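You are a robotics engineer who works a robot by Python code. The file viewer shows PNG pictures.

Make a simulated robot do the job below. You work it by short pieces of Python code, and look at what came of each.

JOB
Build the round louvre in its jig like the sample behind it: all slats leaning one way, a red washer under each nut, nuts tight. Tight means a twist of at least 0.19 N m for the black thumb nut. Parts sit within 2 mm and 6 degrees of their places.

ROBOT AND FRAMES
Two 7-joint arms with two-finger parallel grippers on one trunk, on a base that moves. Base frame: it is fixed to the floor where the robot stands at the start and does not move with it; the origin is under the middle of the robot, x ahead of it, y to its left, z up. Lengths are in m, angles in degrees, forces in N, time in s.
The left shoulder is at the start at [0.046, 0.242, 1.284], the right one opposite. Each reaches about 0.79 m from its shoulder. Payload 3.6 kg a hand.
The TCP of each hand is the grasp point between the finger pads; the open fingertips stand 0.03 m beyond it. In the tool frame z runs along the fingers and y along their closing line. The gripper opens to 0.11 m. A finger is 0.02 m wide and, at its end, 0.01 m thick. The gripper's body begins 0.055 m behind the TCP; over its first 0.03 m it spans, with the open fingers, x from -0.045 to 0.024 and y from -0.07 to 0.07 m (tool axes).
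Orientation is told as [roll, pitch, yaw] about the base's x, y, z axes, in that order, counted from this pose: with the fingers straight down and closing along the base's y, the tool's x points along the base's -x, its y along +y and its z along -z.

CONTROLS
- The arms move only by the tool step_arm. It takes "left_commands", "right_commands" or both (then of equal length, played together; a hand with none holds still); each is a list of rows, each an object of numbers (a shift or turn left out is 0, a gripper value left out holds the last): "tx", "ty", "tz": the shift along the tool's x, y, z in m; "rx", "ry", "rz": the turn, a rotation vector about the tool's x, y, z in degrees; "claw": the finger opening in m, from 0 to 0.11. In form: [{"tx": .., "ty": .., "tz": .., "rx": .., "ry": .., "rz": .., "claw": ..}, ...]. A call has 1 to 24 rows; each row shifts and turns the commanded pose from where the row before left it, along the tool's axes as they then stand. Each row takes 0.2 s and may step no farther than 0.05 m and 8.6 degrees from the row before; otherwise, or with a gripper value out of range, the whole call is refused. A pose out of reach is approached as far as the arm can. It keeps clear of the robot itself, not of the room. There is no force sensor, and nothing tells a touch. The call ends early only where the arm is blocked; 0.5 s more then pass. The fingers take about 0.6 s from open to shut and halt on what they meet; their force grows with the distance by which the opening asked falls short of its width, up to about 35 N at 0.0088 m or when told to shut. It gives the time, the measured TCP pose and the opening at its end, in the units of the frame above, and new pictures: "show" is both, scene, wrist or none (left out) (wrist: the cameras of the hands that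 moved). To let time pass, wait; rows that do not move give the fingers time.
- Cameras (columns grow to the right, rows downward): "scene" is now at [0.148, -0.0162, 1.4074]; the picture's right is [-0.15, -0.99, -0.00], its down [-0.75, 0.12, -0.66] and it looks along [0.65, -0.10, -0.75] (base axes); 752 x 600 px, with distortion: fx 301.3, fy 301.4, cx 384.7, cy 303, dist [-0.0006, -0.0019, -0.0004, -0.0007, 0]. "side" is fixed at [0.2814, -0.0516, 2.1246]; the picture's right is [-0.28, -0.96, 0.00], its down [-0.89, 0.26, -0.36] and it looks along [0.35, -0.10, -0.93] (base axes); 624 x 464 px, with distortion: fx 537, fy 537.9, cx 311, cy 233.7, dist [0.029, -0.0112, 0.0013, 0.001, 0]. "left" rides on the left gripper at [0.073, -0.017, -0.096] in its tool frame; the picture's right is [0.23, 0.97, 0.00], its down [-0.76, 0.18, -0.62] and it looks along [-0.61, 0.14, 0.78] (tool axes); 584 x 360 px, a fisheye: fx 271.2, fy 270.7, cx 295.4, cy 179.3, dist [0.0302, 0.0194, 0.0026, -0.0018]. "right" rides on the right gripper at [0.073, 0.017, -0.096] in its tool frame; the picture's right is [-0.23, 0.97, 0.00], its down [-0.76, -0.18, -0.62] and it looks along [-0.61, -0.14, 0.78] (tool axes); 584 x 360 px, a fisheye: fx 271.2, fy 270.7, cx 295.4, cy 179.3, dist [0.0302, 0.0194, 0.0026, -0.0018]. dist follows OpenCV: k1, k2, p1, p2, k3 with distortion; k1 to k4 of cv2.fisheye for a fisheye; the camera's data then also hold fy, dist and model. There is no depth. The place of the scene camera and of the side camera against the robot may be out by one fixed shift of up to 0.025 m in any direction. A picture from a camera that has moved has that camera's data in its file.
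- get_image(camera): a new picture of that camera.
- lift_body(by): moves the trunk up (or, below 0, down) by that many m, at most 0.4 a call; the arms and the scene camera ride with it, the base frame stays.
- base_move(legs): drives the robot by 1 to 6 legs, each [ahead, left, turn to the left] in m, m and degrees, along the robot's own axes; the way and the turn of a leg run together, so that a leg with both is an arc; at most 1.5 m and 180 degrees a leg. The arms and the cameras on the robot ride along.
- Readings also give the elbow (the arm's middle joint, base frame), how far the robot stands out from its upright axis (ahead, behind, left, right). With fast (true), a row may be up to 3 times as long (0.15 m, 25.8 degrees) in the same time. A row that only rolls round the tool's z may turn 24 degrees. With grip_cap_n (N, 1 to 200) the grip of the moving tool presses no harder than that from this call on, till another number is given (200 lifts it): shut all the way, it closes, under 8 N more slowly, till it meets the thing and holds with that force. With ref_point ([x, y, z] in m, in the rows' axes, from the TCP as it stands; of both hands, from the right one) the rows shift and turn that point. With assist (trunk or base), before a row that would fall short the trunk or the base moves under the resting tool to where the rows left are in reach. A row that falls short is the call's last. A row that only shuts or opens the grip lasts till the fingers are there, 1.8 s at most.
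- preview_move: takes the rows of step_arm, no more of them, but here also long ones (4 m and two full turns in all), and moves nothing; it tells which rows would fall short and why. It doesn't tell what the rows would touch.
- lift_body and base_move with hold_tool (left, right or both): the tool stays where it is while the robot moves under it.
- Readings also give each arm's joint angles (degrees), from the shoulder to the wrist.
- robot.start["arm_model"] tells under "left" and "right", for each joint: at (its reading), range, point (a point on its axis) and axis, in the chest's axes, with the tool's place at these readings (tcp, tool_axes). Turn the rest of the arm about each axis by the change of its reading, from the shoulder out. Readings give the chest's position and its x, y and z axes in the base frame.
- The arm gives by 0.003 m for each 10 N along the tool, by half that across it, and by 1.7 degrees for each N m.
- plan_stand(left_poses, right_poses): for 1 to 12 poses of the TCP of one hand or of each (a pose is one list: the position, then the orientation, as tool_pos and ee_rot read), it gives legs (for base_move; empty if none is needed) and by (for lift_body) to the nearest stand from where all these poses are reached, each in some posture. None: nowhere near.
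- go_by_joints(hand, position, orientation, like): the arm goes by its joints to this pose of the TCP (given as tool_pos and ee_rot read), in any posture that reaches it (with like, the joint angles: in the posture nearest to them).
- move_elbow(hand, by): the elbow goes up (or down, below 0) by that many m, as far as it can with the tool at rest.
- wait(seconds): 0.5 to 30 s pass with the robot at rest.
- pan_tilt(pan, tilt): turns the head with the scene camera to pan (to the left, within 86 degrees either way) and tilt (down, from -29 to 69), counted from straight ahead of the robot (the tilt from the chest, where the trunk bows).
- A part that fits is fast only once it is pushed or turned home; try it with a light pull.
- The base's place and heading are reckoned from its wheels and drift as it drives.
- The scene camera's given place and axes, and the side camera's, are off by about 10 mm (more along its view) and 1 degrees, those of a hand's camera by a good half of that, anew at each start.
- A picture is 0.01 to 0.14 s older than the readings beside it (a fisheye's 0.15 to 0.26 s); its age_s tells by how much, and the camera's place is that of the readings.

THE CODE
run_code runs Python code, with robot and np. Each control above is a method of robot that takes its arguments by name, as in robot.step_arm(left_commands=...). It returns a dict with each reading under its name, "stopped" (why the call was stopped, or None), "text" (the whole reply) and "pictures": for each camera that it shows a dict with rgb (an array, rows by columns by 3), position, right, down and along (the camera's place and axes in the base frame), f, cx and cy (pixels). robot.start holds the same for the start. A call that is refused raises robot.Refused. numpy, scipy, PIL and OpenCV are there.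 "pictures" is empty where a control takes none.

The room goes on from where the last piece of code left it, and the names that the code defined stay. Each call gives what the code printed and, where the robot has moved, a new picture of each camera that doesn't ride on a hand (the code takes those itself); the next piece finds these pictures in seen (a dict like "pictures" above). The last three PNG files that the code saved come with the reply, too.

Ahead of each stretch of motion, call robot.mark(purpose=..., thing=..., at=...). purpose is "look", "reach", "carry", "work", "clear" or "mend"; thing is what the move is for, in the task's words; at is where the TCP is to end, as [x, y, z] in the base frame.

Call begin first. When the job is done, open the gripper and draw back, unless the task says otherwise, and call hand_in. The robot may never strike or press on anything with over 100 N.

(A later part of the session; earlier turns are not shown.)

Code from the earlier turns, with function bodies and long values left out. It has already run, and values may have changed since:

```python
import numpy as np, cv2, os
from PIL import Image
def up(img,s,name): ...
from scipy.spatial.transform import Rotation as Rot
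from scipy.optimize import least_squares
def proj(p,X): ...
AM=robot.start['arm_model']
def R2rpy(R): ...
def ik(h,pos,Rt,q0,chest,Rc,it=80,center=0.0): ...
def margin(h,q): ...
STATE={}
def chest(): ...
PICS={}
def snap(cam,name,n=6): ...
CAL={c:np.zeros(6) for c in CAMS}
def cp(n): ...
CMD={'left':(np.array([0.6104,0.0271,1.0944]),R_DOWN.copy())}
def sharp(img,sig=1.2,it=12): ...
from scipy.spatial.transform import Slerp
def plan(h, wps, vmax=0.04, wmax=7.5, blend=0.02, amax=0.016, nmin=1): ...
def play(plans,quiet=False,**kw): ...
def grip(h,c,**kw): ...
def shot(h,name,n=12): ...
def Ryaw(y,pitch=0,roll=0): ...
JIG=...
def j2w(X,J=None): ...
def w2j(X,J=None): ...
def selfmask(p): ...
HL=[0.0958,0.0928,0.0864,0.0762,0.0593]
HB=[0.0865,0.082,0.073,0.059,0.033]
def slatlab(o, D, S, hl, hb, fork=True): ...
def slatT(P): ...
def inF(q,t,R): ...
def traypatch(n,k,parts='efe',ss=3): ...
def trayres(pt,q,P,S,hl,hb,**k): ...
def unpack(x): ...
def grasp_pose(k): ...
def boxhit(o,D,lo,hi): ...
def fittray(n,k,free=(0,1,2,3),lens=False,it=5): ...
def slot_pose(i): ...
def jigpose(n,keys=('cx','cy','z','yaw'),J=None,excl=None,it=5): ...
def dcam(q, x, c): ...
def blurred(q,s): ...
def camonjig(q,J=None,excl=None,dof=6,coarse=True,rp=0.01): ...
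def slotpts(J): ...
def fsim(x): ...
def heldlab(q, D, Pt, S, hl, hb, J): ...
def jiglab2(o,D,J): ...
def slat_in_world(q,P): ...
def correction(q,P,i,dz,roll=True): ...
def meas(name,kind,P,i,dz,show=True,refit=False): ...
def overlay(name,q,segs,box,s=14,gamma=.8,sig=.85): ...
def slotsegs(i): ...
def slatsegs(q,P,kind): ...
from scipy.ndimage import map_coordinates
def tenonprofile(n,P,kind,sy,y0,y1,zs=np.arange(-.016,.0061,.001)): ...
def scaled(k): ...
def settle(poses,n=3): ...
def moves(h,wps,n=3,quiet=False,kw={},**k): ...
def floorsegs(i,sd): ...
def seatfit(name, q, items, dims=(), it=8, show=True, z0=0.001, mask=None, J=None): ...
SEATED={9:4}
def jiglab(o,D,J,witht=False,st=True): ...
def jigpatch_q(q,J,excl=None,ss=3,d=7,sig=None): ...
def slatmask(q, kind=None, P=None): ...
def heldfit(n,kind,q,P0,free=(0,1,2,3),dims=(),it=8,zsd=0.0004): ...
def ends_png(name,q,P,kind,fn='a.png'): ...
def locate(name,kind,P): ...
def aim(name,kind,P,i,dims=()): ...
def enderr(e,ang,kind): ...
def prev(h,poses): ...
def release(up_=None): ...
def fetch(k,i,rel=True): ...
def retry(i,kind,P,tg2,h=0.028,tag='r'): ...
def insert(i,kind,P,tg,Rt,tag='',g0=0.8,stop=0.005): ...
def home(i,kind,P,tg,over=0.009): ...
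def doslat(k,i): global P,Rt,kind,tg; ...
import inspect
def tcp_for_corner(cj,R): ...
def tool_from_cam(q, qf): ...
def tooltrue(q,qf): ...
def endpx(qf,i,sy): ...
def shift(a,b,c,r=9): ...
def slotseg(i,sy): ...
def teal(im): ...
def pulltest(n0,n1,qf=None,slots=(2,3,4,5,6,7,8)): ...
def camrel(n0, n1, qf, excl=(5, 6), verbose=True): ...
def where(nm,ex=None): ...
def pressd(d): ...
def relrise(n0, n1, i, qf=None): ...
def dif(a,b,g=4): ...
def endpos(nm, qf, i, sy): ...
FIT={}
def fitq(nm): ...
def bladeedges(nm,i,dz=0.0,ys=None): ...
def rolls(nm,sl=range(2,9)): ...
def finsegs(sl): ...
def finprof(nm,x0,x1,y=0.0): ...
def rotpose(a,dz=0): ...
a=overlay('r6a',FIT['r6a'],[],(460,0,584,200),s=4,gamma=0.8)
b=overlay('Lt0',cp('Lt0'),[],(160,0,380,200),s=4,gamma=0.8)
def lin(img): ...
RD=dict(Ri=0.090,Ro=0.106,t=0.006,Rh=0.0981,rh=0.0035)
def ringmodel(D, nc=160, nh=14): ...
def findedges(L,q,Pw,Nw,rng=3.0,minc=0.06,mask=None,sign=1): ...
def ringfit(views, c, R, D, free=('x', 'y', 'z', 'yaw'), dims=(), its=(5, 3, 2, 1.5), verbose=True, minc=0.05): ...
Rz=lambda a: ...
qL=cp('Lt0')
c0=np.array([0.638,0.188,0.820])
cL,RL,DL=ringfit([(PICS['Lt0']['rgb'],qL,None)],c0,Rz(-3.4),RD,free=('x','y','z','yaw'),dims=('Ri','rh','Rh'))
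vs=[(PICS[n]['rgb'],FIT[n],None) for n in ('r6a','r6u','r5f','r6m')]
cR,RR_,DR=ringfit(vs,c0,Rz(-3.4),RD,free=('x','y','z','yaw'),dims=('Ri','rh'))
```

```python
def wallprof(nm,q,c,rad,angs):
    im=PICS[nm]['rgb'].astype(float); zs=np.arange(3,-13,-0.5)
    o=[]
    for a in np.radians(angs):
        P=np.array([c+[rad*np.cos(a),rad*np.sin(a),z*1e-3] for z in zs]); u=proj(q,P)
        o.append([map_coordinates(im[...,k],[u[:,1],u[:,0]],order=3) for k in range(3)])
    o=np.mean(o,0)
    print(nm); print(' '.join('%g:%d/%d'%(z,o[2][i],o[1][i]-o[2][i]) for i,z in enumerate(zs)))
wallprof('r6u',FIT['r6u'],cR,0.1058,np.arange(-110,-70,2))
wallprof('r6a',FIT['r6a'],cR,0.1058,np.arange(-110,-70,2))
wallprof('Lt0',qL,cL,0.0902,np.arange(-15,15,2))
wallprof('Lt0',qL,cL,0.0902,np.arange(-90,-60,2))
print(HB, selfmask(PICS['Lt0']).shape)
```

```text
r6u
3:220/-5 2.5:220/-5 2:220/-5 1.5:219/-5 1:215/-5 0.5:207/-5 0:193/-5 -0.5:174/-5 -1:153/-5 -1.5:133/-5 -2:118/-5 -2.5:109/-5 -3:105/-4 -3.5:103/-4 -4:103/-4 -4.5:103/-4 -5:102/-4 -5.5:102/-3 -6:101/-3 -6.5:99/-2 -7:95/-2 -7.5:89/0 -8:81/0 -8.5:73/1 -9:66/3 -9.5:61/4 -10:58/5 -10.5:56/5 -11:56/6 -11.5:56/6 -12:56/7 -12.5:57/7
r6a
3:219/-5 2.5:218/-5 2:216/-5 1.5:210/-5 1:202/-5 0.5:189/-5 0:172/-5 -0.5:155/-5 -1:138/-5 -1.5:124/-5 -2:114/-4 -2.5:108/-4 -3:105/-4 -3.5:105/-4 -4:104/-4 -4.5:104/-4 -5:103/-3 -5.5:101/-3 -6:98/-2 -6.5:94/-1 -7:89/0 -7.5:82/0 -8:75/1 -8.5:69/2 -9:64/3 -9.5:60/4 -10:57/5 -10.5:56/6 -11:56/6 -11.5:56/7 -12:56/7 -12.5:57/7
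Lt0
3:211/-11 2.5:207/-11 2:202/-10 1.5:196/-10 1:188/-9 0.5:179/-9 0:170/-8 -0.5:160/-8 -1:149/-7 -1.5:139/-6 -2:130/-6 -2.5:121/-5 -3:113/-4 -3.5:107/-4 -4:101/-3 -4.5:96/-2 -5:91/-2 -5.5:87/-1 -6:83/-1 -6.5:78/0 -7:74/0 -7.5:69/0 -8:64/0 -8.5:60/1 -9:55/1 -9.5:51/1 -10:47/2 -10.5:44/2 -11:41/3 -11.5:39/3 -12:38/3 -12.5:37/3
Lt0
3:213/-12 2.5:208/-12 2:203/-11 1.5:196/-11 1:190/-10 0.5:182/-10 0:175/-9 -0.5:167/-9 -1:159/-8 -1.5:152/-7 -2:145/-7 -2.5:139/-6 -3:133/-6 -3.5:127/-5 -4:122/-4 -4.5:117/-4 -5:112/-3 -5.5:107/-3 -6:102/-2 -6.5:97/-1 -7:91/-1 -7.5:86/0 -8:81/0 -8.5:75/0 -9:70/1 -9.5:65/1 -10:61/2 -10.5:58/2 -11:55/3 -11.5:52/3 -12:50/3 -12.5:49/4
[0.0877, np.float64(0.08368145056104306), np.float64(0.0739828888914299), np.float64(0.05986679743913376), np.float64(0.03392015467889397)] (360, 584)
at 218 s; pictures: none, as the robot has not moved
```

```python
RD.update(t=0.008,rh=0.0037,Ri=0.0902,Ro=0.1058,Rh=0.0981)
TIP=0.0333
def ikpath(h,poses,q=None,ch=None,n=6,verbose=True):
    q=np.array(STATE[h+'_joint angles']) if q is None else q
    ch=ch or chest(); p,R=CMD[h] if len(poses[0])==2 and True else None
    for (p1,R1) in poses:
        sl=Slerp([0,1],Rot.from_matrix([R,R1])); mm=999;em=0
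        for t in np.linspace(0,1,n+1)[1:]:
            q,e=ik(h,p*(1-t)+np.array(p1)*t,sl(t).as_matrix(),q,*ch); mm=min(mm,margin(h,q)); em=max(em,e)
        if verbose: print(h,np.round(p1,3),np.round(q,0),'margin',round(mm),'err',round(em,2))
        p,R=np.array(p1),R1
    return q
RY=Ryaw(-3.35)
gs=np.array([0.6369,0.1878,0])+Rz(-3.35)@np.array([0,-0.098,0]); gs[2]=0.8188-0.0055+TIP
gj=j2w(np.array([0,-0.098,0.008-0.0055+TIP]))
print(gs,gj)
ikpath('left',[(gs+[0,0,0.05],RY),(gs,RY),(gs+[0,0,0.05],RY),(gj+[0,0,0.04],RY),(gj,RY)])
pr=CMD['right'][0]
ikpath('right',[(pr+[0,0,0.03],CMD['right'][1]),(np.array([0.70,-0.35,0.95]),RY),(np.array([0.72,-0.58,0.93]),RY),(np.array([0.732,-0.583,0.835]),RY)])
print(prev('left',[(gs+[0,0,0.05],RY),(gs,RY)])['text'])
print(prev('right',[(pr+[0,0,0.03],CMD['right'][1]),(np.array([0.70,-0.35,0.95]),RY),(np.array([0.72,-0.58,0.93]),RY),(np.array([0.732,-0.583,0.835]),RY)])['text'])
```

```text
[0.6312 0.09   0.8466] [ 0.6233 -0.1558  0.8569]
left [0.631 0.09  0.897] [  87.   26. -105.  101.  103.  -87.  100.] margin 27 err 0.01
left [0.631 0.09  0.847] [  81.   24. -106.   95.   96.  -82.   97.] margin 41 err 0.0
left [0.631 0.09  0.897] [  87.   26. -105.  101.  103.  -87.  100.] margin 41 err 0.0
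left [ 0.623 -0.156  0.897] [  82.  -20. -102.   55.  110.  -91.  101.] margin 3 err 0.05
left [ 0.623 -0.156  0.857] [ 70. -21. -92.  48.  96. -96.  97.] margin 2 err 0.1
right [ 0.662 -0.061  0.892] [  74.   10.  -85.   60.  134. -119.   94.] margin 30 err 0.05
right [ 0.7  -0.35  0.95] [  71.   56.  -72.   90.  110. -106.   70.] margin 34 err 0.05
right [ 0.72 -0.58  0.93] [  72.   53.  -63.   40.  107. -101.   19.] margin 38 err 0.1
right [ 0.732 -0.583  0.835] [ 69.  34. -14.   6.  53. -86.  -6.] margin 4 err 17.24
every row is in reach
every row is in reach
right hand would fall short: row 4 (row 4: the arm is stretched; short by 0.039 m and 0.0 degrees; the last pose is in reach with the trunk moved by -0.15 m; with assist the robot looks for a place from which the rows are in reach)
right hand would fall short: row 4 (row 4: the arm is stretched; short by 0.039 m and 0.0 degrees; the last pose is in reach with the trunk moved by -0.15 m; with assist the robot looks for a place from which the rows are in reach)
at 218 s; pictures: scene, side
```

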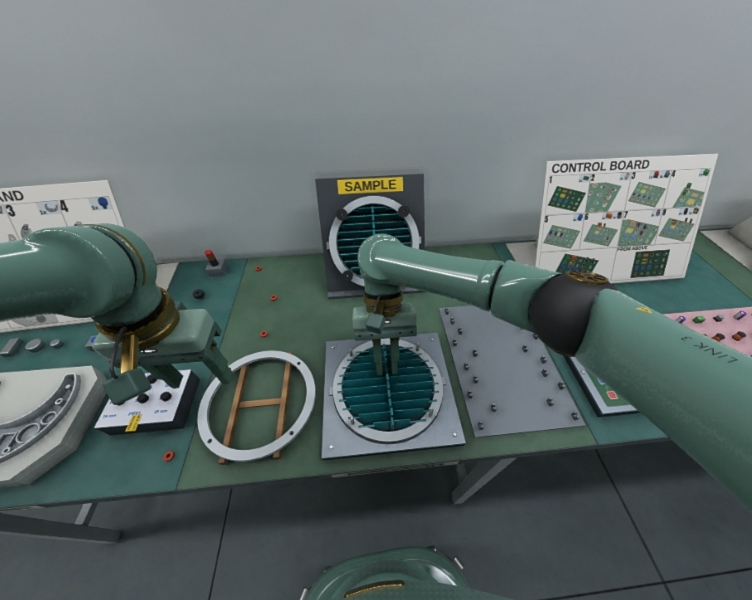

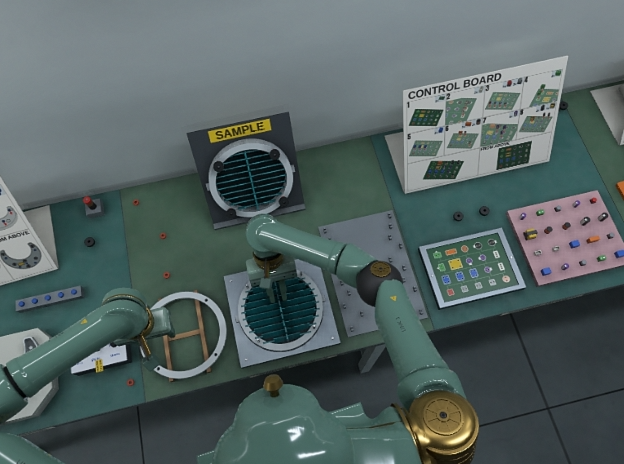

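```python
def camat(h,pos,R,ref):
    # camera dict of hand h for a tool pose, from a calibrated reference picture
    q=dict(cp(ref)); tp,tR=q['T']; dR=R@tR.T
    q['position']=np.array(pos)+dR@(q['position']-tp)
    for k in ('right','down','along'): q[k]=dR@q[k]
    q['T']=(np.array(pos),R); return q
cS=np.array([0.6369,0.1878,0.8188])
def ringgrip(c,yaw,phi,side=1,depth=0.0055):
    p=c+Rz(yaw+phi)@np.array([0.098,0,0])+[0,0,TIP-depth]
    hy=yaw+phi+180-90 if side==1 else yaw+phi-90
    hy=(hy+180)%360-180
    return p,Ryaw(hy),hy
sm=selfmask(PICS['Lt0'])
cJ=j2w(np.array([0,0,0.008]))
for phi,side in ((90,-1),(110,-1),(70,-1),(160,1),(168,1),(192,1),(200,1)):
    p,R,hy=ringgrip(cS,-3.35,phi,side); pj,Rj2,_=ringgrip(cJ,JIG['yaw'],phi,side)
    q=camat('left',p,R,'Lt0')
    H=np.array([cS+Rz(-3.35+45+90*k)@np.array([0.0981,0,0]) for k in range(4)]); u=proj(q,H)
    vis=[(int(a),int(b),bool(0<=a<584 and 0<=b<360 and not sm[int(b),int(a)])) for a,b in u]
    print(phi,round(hy),vis)
    ikpath('left',[(p+[0,0,0.05],R),(p,R),(pj+[0,0,0.04],R),(pj,R)],n=8)
```

```text
90 -3 [(236, 222, False), (271, -3, False), (20, -11, False), (66, 185, False)]
left [0.643 0.286 0.897] [  86.   55. -104.  105.  102.  -83.   73.] margin 26 err 0.0
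left [0.643 0.286 0.847] [  80.   52. -104.   99.   96.  -77.   70.] margin 40 err 0.06
left [0.635 0.04  0.897] [  86.   17. -104.   94.  104.  -88.  103.] margin 40 err 0.01
left [0.635 0.04  0.857] [  81.   16. -105.   90.   99.  -85.  100.] margin 39 err 0.04
110 17 [(198, 232, False), (302, 66, True), (55, -54, False), (37, 151, True)]
left [0.609 0.282 0.897] [  87.   58. -107.  113.   99.  -82.   98.] margin 25 err 0.0
left [0.609 0.282 0.847] [  81.   55. -108.  107.   92.  -76.   96.] margin 32 err 0.07
left [0.601 0.036 0.897] [  87.   17. -106.  101.  103.  -87.  129.] margin 34 err 0.01
left [0.601 0.036 0.857] [  82.   16. -107.   97.   97.  -84.  127.] margin 39 err 0.05
70 -23 [(271, 198, True), (214, -58, False), (6, 38, False), (101, 210, False)]
left [0.676 0.278 0.897] [  84.   50. -100.   97.  104.  -85.   50.] margin 27 err 0.0
left [0.676 0.278 0.847] [  78.   47. -101.   91.   99.  -79.   47.] margin 46 err 0.06
left [0.668 0.032 0.897] [  85.   14. -102.   85.  106.  -89.   76.] margin 37 err 0.01
left [0.668 0.032 0.857] [  80.   12. -103.   80.  102.  -85.   73.] margin 35 err 0.04
160 -113 [(564, 76, True), (340, 75, True), (344, 255, False), (499, 233, True)]
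left [0.547 0.227 0.897] [  78.   56. -101.  126.   93.  -91.  -12.] margin 18 err 0.0
left [0.547 0.227 0.847] [  72.   54. -102.  121.   85.  -85.  -15.] margin 18 err 0.08
left [ 0.539 -0.019  0.897] [  79.    9. -101.  105.  100.  -99.   16.] margin 23 err 0.01
left [ 0.539 -0.019  0.857] [  74.    9. -102.  101.   94.  -96.   12.] margin 32 err 0.05
168 -105 [(568, 92, True), (361, 55, True), (333, 248, False), (486, 241, True)]
left [0.542 0.214 0.897] [  79.   54. -102.  127.   93.  -91.   -1.] margin 17 err 0.0
left [0.542 0.214 0.847] [  72.   52. -103.  121.   84.  -86.   -4.] margin 18 err 0.08
left [ 0.534 -0.032  0.897] [  79.    7. -101.  104.  101.  -99.   25.] margin 23 err 0.01
left [ 0.534 -0.032  0.857] [  74.    7. -102.  100.   94.  -96.   21.] margin 30 err 0.05
192 -81 [(566, 141, True), (439, 17, True), (305, 217, True), (444, 259, False)]
left [0.54  0.173 0.897] [  81.   46. -104.  126.   93.  -92.   30.] margin 18 err 0.0
left [0.54  0.173 0.847] [  74.   44. -105.  120.   85.  -87.   27.] margin 19 err 0.08
left [ 0.532 -0.073  0.897] [  80.   -1. -101.   97.  102.  -98.   49.] margin 22 err 0.01
left [ 0.532 -0.073  0.857] [  75.   -1. -103.   93.   96.  -95.   45.] margin 22 err 0.05
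200 -73 [(561, 156, True), (465, 14, True), (299, 202, True), (430, 262, False)]
left [0.543 0.16  0.897] [  81.   43. -104.  125.   94.  -92.   40.] margin 19 err 0.0
left [0.543 0.16  0.847] [  75.   41. -105.  119.   86.  -87.   37.] margin 20 err 0.08
left [ 0.535 -0.086  0.897] [  80.   -3. -101.   94.  102.  -97.   56.] margin 20 err 0.01
left [ 0.535 -0.086  0.857] [  75.   -3. -103.   89.   97.  -94.   52.] margin 20 err 0.05
at 218 s; pictures: none, as the robot has not moved
```

```python
PHI=196
gS,RG,hy=ringgrip(cS,-3.35,PHI); print(gS,hy)
pr,Rr=CMD['right']
park=np.array([0.66,-0.33,0.96])
robot.mark(purpose='reach',thing='top ring',at=gS.tolist())
PR=plan('right',[(pr+[0,0,0.035],Rr,0.018,0.015),(park,RY,0.05)],vmax=0.035,blend=0.02)
PL=plan('left',[(gS+[0,0,0.04],RG,0.034)],vmax=0.03)
n=max(len(PR),len(PL))+3
print(len(PR),len(PL))
play({'right':PR+[PR[-1]]*(n-len(PR)),'left':PL+[PL[-1]]*(n-len(PL))})
shot('left','Lt1'); shot('right','Rt1')
up(sharp(PICS['Lt1']['rgb'],1.2),2,'a.png'); up(sharp(PICS['Rt1']['rgb'],1.2),2,'b.png')
```

```text
[0.5413 0.1663 0.8466] -77.35000000000002
12 12
right t 221.6 cmd [ 0.66 -0.33  0.96] [ 0.    0.   -3.35] err mm [-0.2  0.3  0.3] deg [ 0.31  0.08 -0.05] open 0.0505 q [71.5, 60.1, -73.2, 102.8, 111.2, -106.5, 78.3]
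left t 221.6 cmd [0.5413 0.1663 0.8866] [  0.     0.   -77.35] err mm [-1.5 -0.1 -0.1] deg [-0.1  -0.02  0.15] open 0.0345 q [79.8, 44.3, -104.6, 124.6, 91.8, -90.6, 34.6]
at 222 s; pictures: scene, side, a.png, b.png
```

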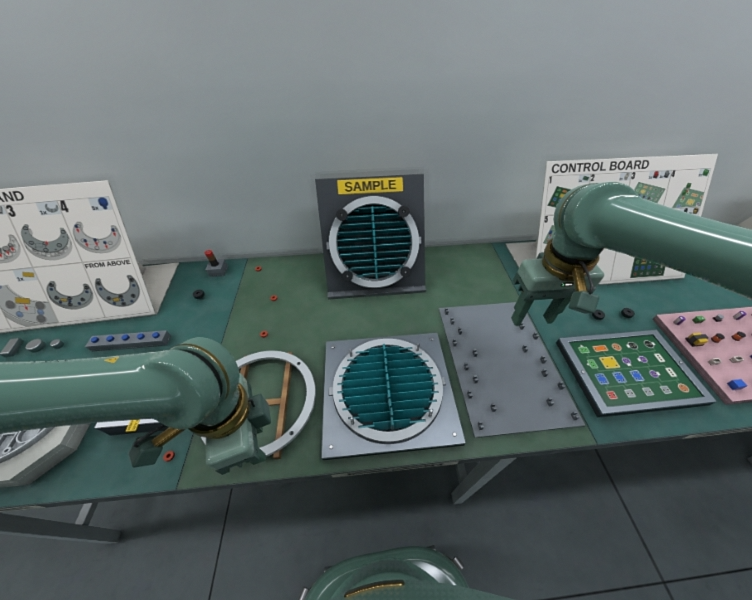

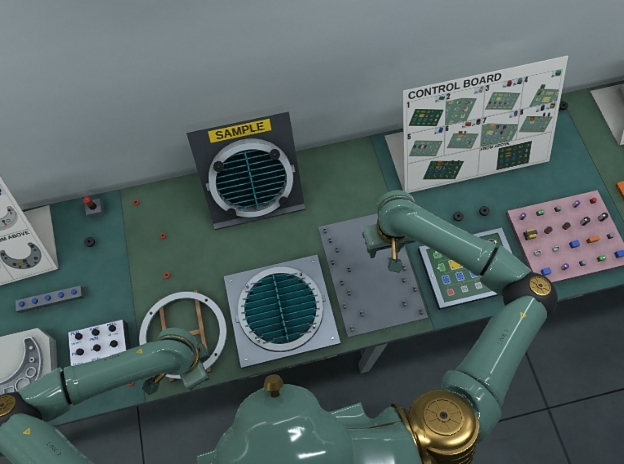

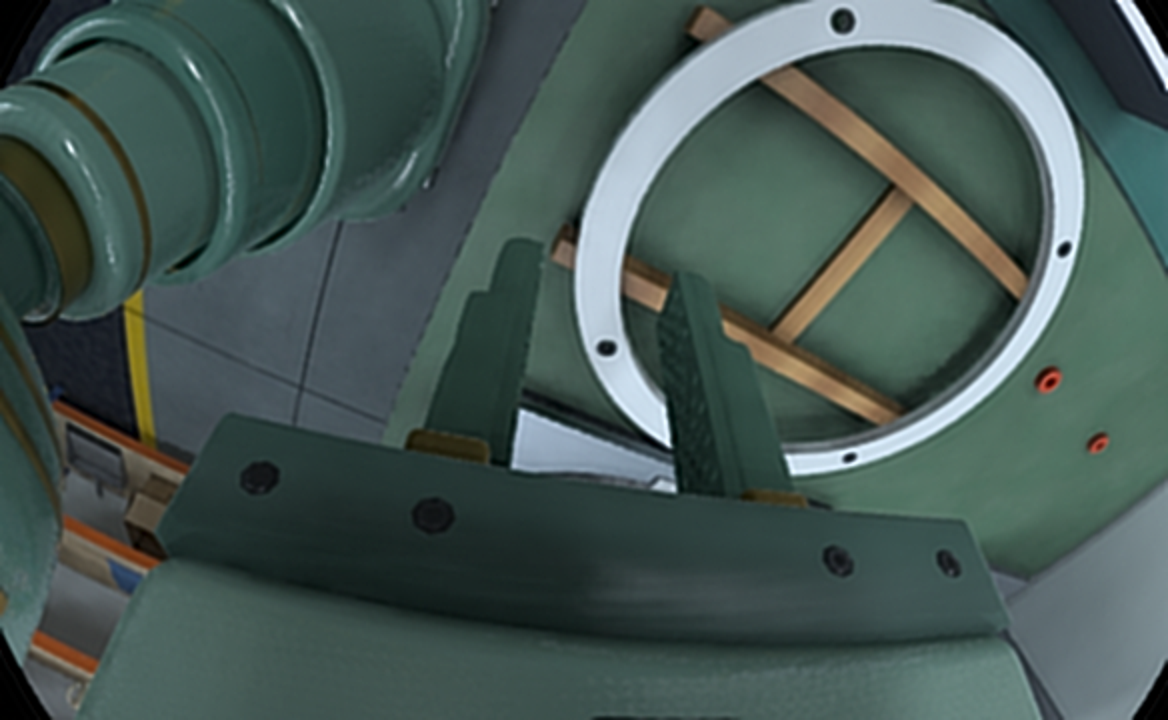

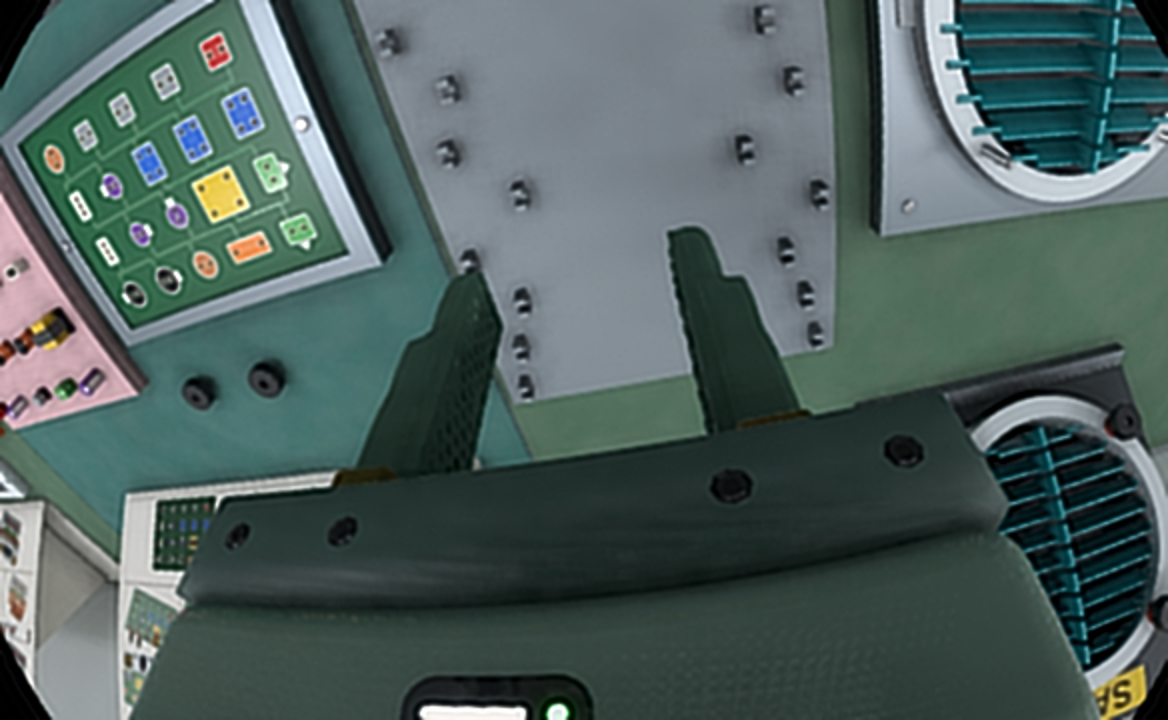

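```python
def lmask(nm):
    m=selfmask(PICS[nm]); return m
q1=cp('Lt1')
c1,R1_,D1=ringfit([(PICS['Lt1']['rgb'],q1,lmask('Lt1'))],cS,Rz(-3.35),RD,free=('x','y','z','yaw'),its=(6,4,2,1.5))
c1b,R1b,_=ringfit([(PICS['Lt1']['rgb'],q1,lmask('Lt1'))],c1,R1_,RD,free=('x','y','z','rx','ry','yaw'),its=(2,1.5))
c0b,R0b,_=ringfit([(PICS['Lt0']['rgb'],qL,lmask('Lt0'))],cS,Rz(-3.35),RD,free=('x','y','z','rx','ry','yaw'),its=(2,1.5))
def ringsegs(c,R,D=RD,col=(255,0,0)):
    P,N,G=ringmodel(D); W=P@R.T+c
    return [(np.vstack([W[G==g],W[G==g][:1]]),col) for g in range(6)]
Image.fromarray(overlay('Lt1',q1,ringsegs(c1b,R1b),(230,0,570,250),s=4)).save('a.png')
print(q1['T'][0],R2rpy(q1['T'][1]),qL['T'][0],R2rpy(qL['T'][1]))
print(CAL)
```

```text
n [312] holes [[14, 14, 14, 14]] med 0.141 c [0.637  0.1867 0.8183] rpy [ 0.    0.   -3.36] {}
n [312] holes [[14, 14, 14, 14]] med 0.057 c [0.6369 0.1866 0.8185] rpy [ 0.21  0.18 -3.3 ] {}
n [288] holes [[14, 14, 14, 0]] med 0.058 c [0.6368 0.188  0.8188] rpy [-0.28  0.22 -3.39] {}
[0.54   0.1658 0.8865] [ -0.0453  -0.0725 -77.1408] [0.609  0.2203 0.9902] [ 0.068   0.0464 -3.4764]
{'left': array([-0.    , -0.001 ,  0.0007, -0.0025, -0.0147, -0.0017]), 'right': array([-0.0013,  0.004 , -0.0031,  0.0048, -0.0068, -0.0015]), 'scene': array([-0.0033, -0.0073, -0.003 ,  0.0003, -0.0009,  0.0003]), 'side': array([-0.0194, -0.0142, -0.0046,  0.0037,  0.0049,  0.0108])}
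at 222 s; pictures: a.png
```

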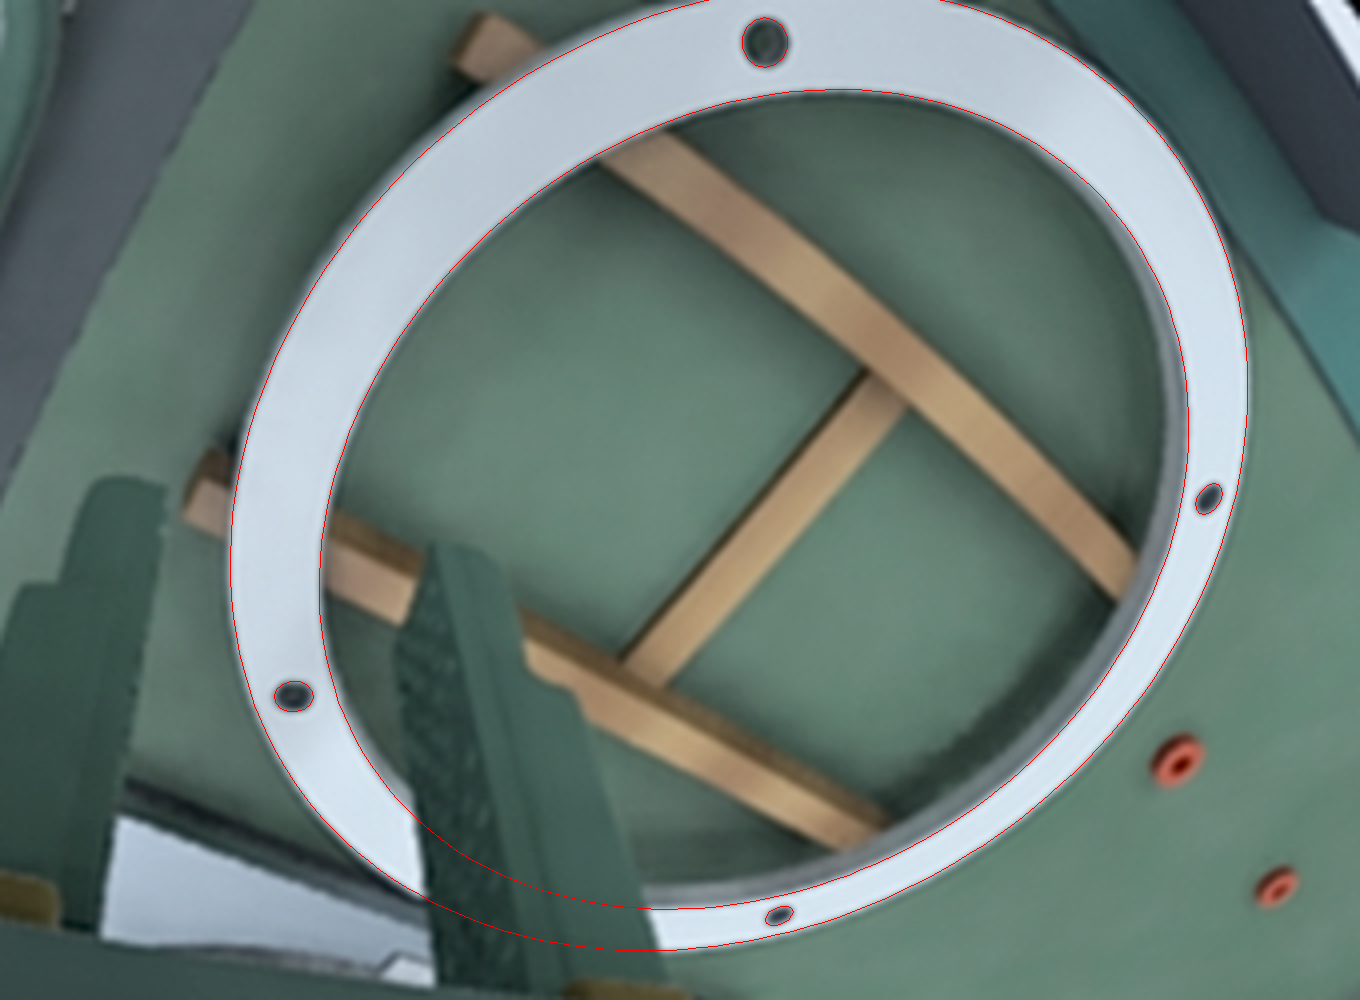

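```python
g,_,_=ringgrip(np.array([0.6369,0.1868,0.8186]),-3.35,PHI); g=g+[0.0008,0.0003,0]
robot.mark(purpose='reach',thing='top ring',at=g.tolist())
moves('left',[(g,RG,0.026)],n=2,vmax=0.02,quiet=True)
grip('left',0.0)
shot('left','Lt2'); q2=cp('Lt2')
c2,R2_,_=ringfit([(PICS['Lt2']['rgb'],q2,lmask('Lt2'))],c1b,R1b,RD,free=('x','y','z','rx','ry','yaw'),its=(5,3,2,1.5))
def intool(q,c,R):
    tp,tR=q['T']; return tR.T@(c-tp), tR.T@R
a,b=intool(q2,c2,R2_); print(a*1000, np.degrees(b[:2,2]))
Image.fromarray(overlay('Lt2',q2,ringsegs(c2,R2_),(200,0,584,280),s=3)).save('a.png')
```

```text
left t 224.0 cmd [0.5421 0.1656 0.8464] [  0.     0.   -77.35] err mm [-1.7  0.5  0.2] deg [0.   0.   0.15] open 0.0158 q [74.4, 42.7, -105.4, 119.7, 85.3, -86.9, 31.9]
n [215] holes [[14, 14, 14, 0]] med 0.075 c [0.6362 0.1863 0.8185] rpy [ 0.14  0.18 -3.4 ] {}
[-0.8156 97.863  28.089 ] [-0.2049  0.0938]
at 224 s; pictures: scene, side, a.png
```

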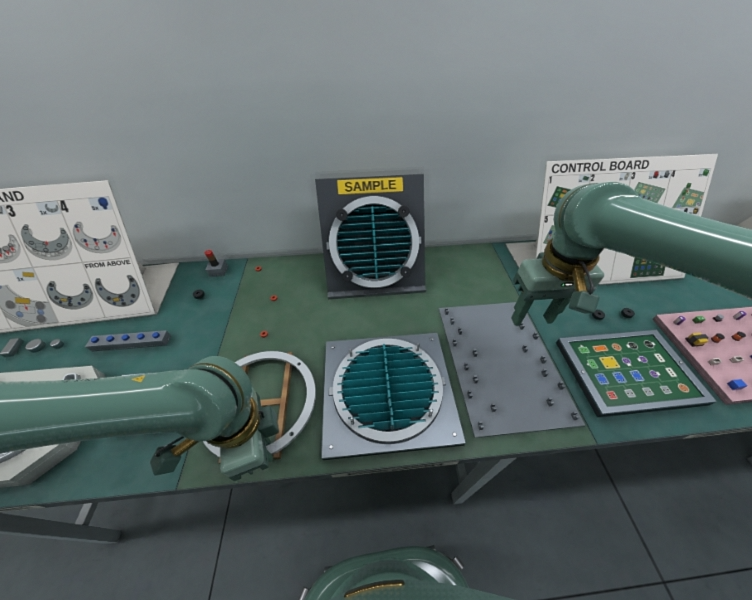

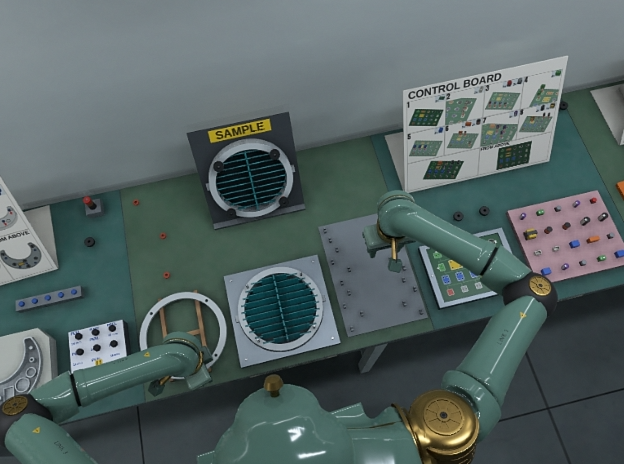

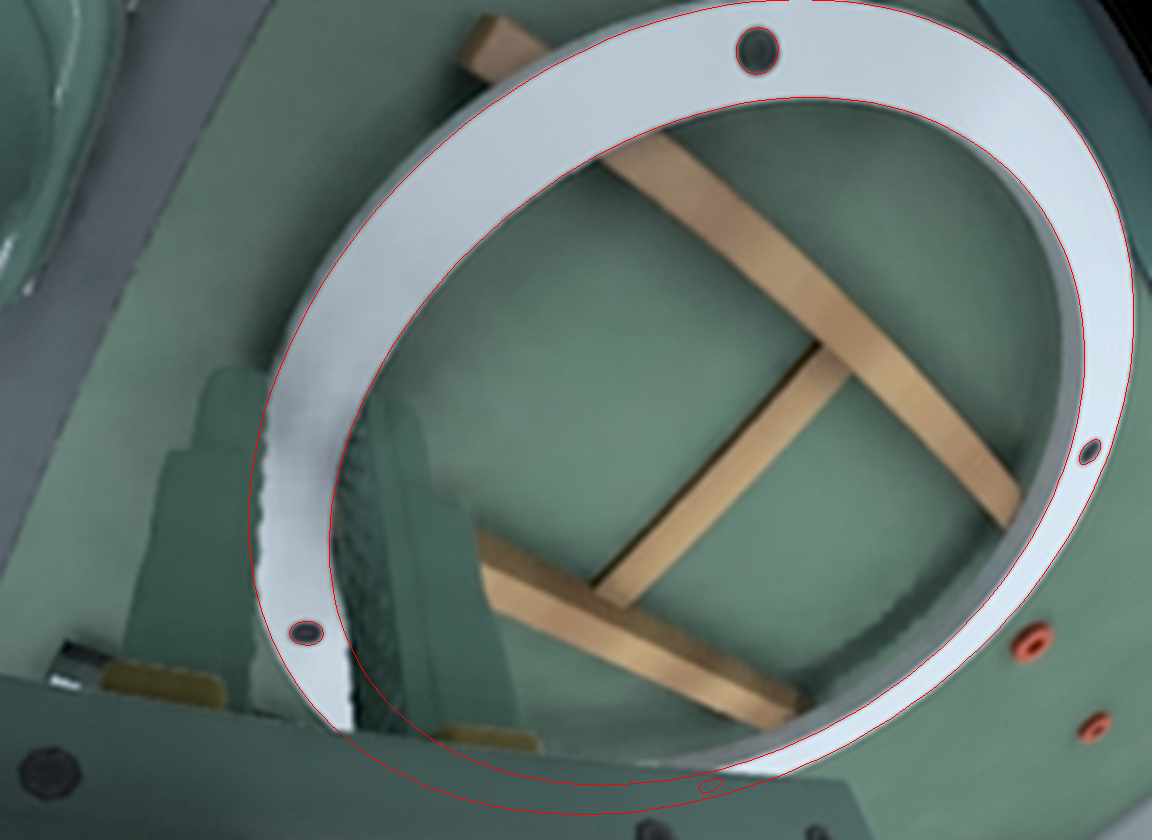

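```python
robot.mark(purpose='carry',thing='top ring',at=(j2w(np.array([-0.094,-0.027,0.036]))).tolist())
moves('left',[(g+[0,0,0.008],RG,0.0)],n=3,vmax=0.004)
shot('left','Lt3'); q3=cp('Lt3')
tp,tR=q3['T']
c3,R3_,_=ringfit([(PICS['Lt3']['rgb'],q3,lmask('Lt3'))],tp+tR@a,tR@b,RD,free=('x','y','z','rx','ry','yaw'),its=(6,4,2,1.5))
a3,b3=intool(q3,c3,R3_); print(a3*1000, np.degrees(b3[:2,2]))
Image.fromarray(overlay('Lt3',q3,ringsegs(c3,R3_),(200,0,584,280),s=3)).save('a.png')
```

```text
left t 225.3 cmd [0.5421 0.1656 0.8544] [  0.     0.   -77.35] err mm [-1.2  1.1  1.2] deg [-0.02  0.1   0.15] open 0.0159 q [75.5, 43.1, -105.2, 120.6, 86.8, -87.7, 32.2]
n [214] holes [[14, 14, 14, 0]] med 0.076 c [0.6366 0.1869 0.8264] rpy [ 0.12  0.21 -3.46] {}
[-0.9594 97.9096 28.0195] [-0.2292  0.0784]
at 225 s; pictures: scene, side, a.png
```

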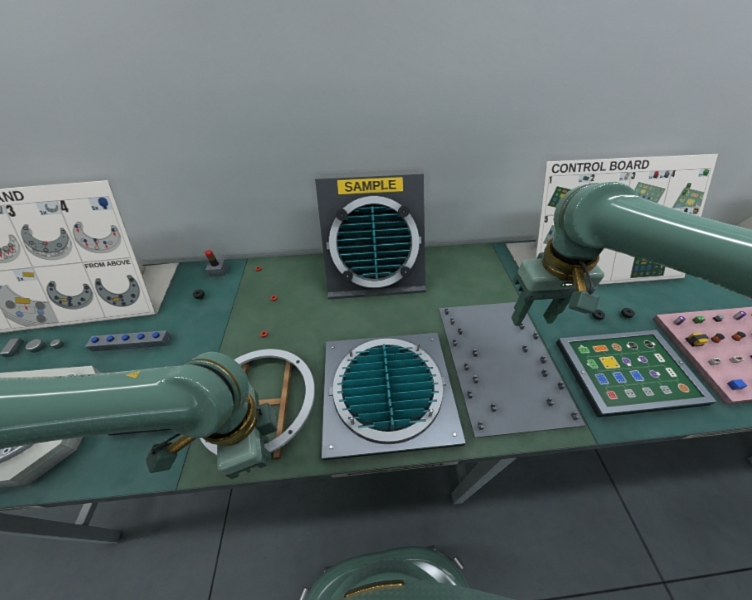

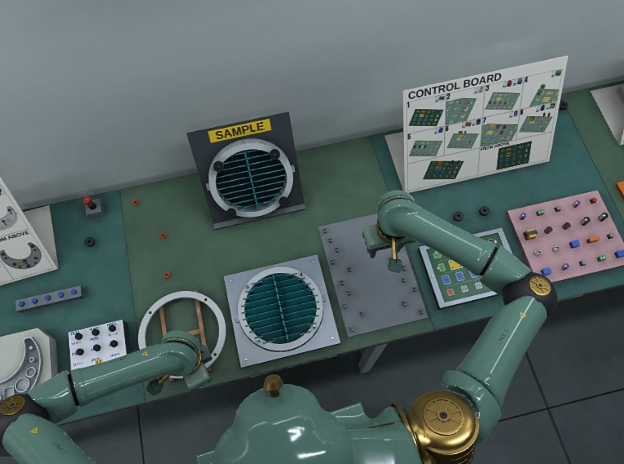

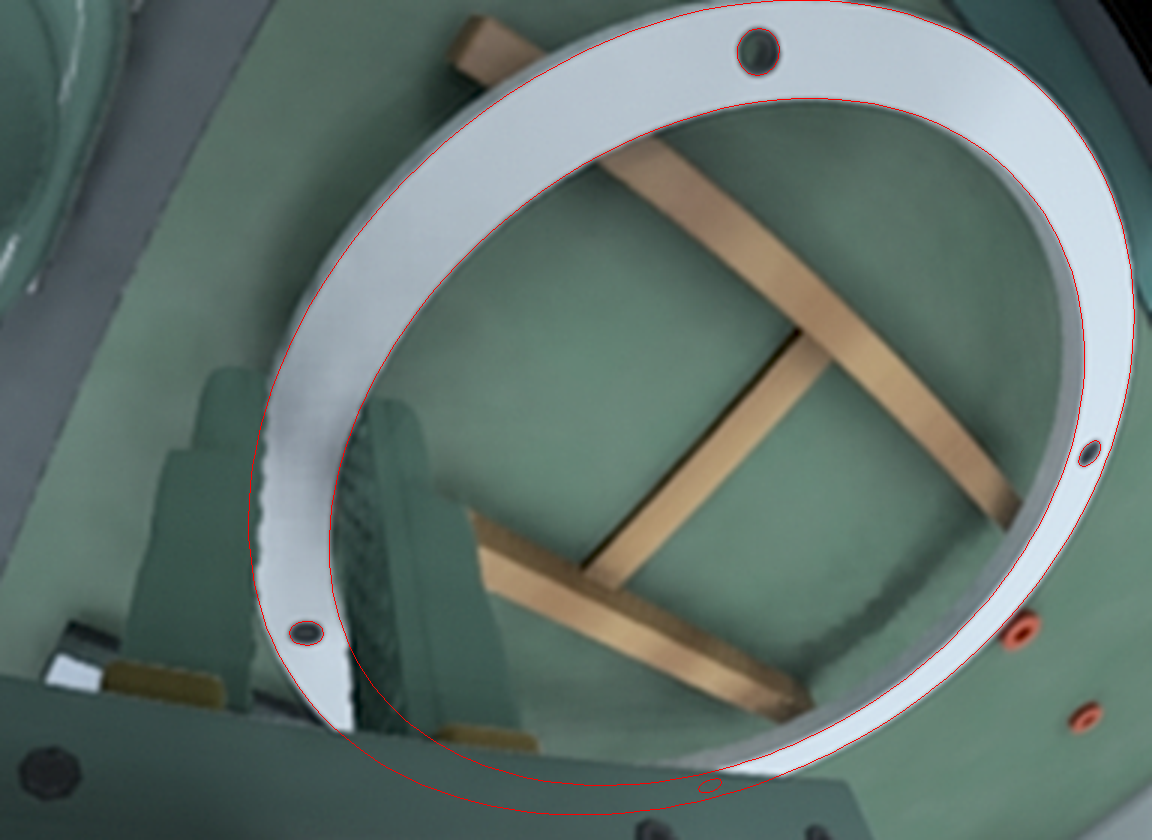

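```python
ct=j2w(np.array([0,0,0.0238+0.005+0.008]))
Rt=Rz(JIG['yaw'])
yawring=Rot.from_matrix(RG@b3).as_euler('xyz',degrees=True)[2]
RG2=Ryaw(hy+(JIG['yaw']-yawring)); print(yawring)
tg=ct-RG2@a3+[0.0008,0,0]
robot.mark(purpose='carry',thing='top ring',at=(tg-[0,0,0.029]).tolist())
moves('left',[(g+[0,-0.002,0.052],RG,0.0),(tg+[0,0.004,0.012],RG2,0.0),(tg,RG2,0.0,0.008)],n=4,vmax=0.025,amax=0.008,blend=0.02)
shot('left','Lt4'); q4=cp('Lt4'); shot('right','Rt4')
tp,tR=q4['T']
c4,R4_,_=ringfit([(PICS['Lt4']['rgb'],q4,lmask('Lt4'))],tp+tR@a3,tR@b3,RD,free=('x','y','z','rx','ry','yaw'),its=(2,1.5))
a4,b4=intool(q4,c4,R4_); print(a4*1000, np.degrees(b4[:2,2]), w2j(c4)*1000)
up(sharp(PICS['Lt4']['rgb'],1.2),2,'a.png'); up(sharp(PICS['Rt4']['rgb'],1.2),2,'b.png')
```

```text
-3.582221575553927
left t 229.4 cmd [ 0.5341 -0.0788  0.8859] [  0.     0.   -77.11] err mm [-1.2 -0.2 -1.1] deg [-0.02  0.1  -0.09] open 0.0158 q [79.7, -2.0, -103.4, 94.1, 100.8, -94.4, 50.9]
n [202] holes [[14, 14, 14, 0]] med 0.08 c [ 0.6287 -0.0589  0.8564] rpy [ 0.11  0.27 -3.57] {}
[-1.0163 97.9145 28.0656] [-0.223   0.1273] [-0.2528 -0.9586 35.3072]
at 229 s; pictures: scene, side, a.png, b.png
```

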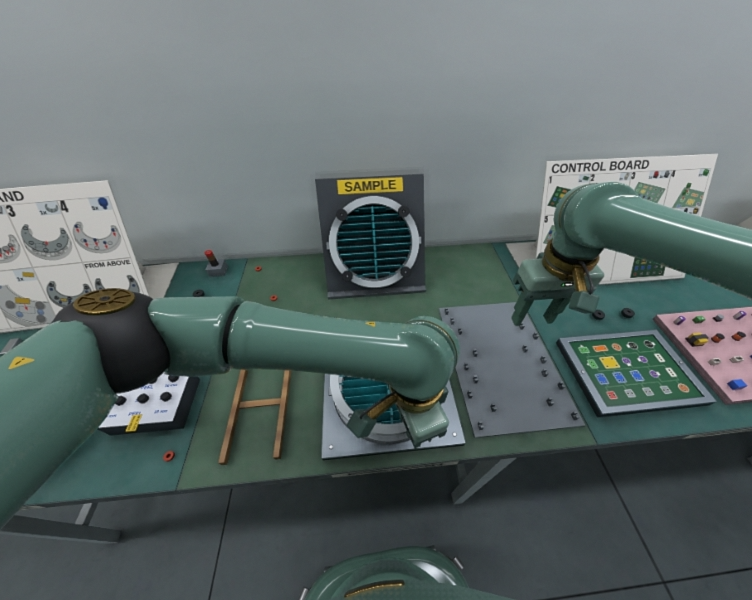

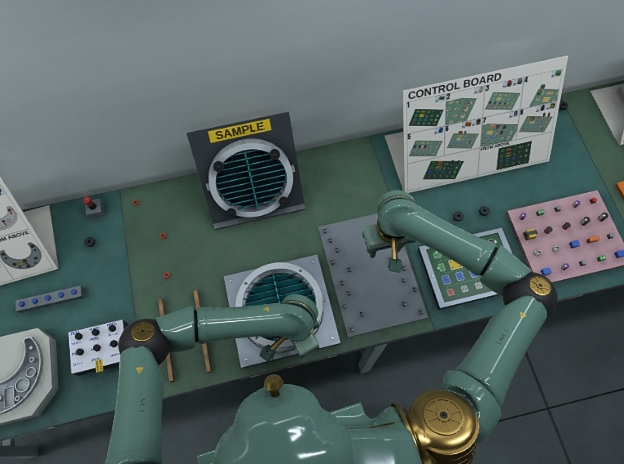

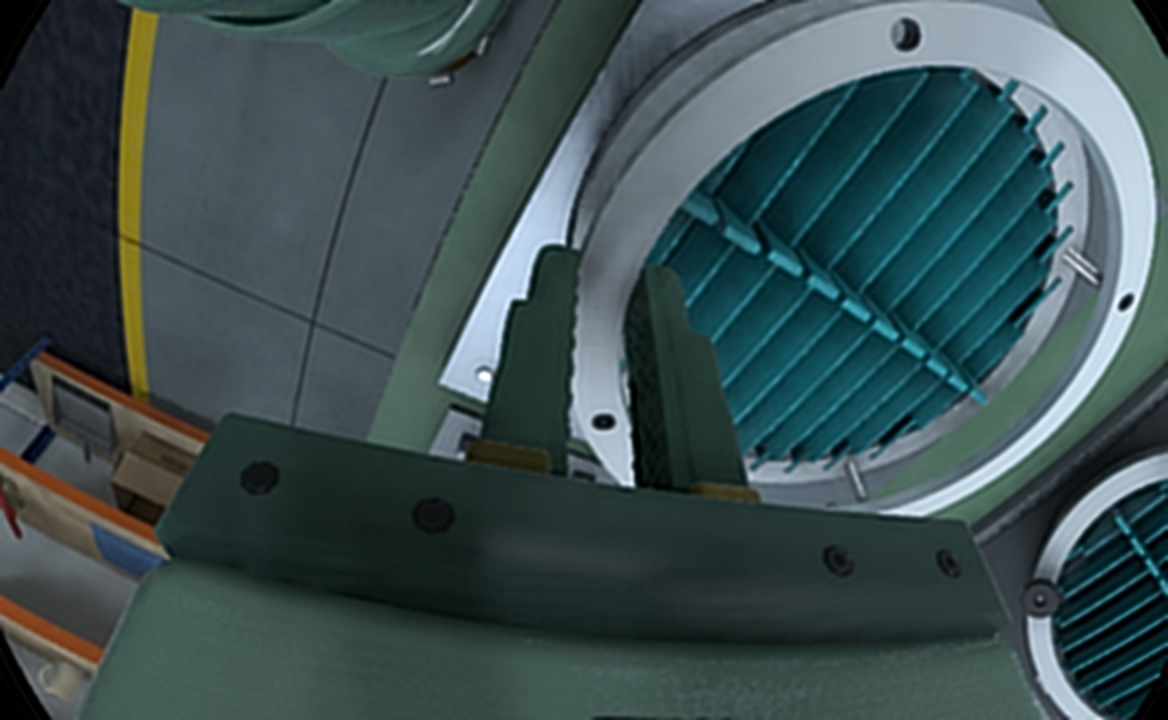

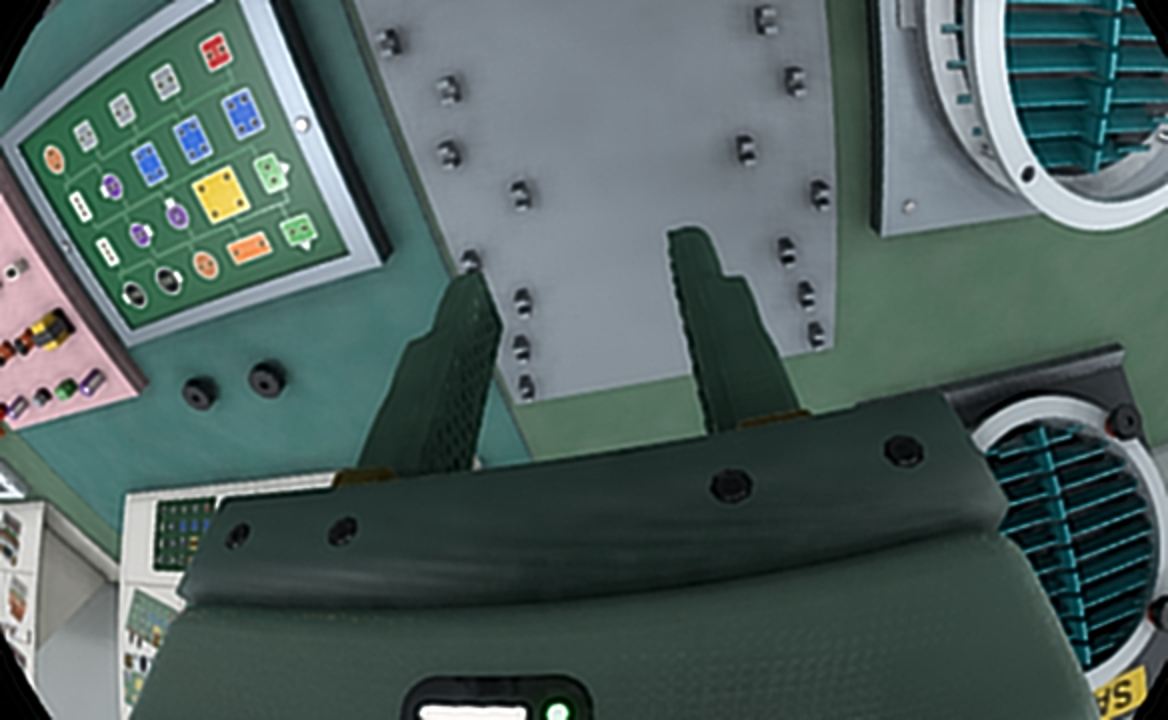

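```python
def jigsegs(col=(255,255,0)):
    S=[]
    a=np.linspace(0,2*np.pi,100)
    for r_ in (JIG['Ri'],JIG['Ro']): S.append((np.array([j2w(np.array([r_*np.cos(t),r_*np.sin(t),0])) for t in a]),col))
    for k in range(4):
        an=np.radians(45+90*k); c=np.array([np.cos(an),np.sin(an),0])*JIG['Rs']
        for z in (0,JIG['sh']): S.append((np.array([j2w(c+[0.0025*np.cos(t),0.0025*np.sin(t),z]) for t in a[::5]]),(255,0,255)))
    for i in range(10):
        xi=(i-4.5)*JIG['pitch']; k=SEATED[i]
        for sy in (-1,1):
            S.append((np.array([j2w(np.array(p)) for p in [[xi-.0014,sy*HB[k],0],[xi-.0014,sy*HL[k],0],[xi+.0014,sy*HL[k],0],[xi+.0014,sy*HB[k],0]]]),(255,0,0)))
    return S+finsegs(range(10))
Image.fromarray(overlay('Lt4',q4,jigsegs(),(270,0,584,265),s=5,gamma=0.8)).save('a.png')
Image.fromarray(np.hstack([overlay('Lt4',q4,jigsegs()[2:10],b_,s=14,gamma=0.7) for b_ in ((432,0,472,40),(522,112,562,152),(410,218,450,258))])).save('b.png')
```

```text
at 229 s; pictures: a.png, b.png
```

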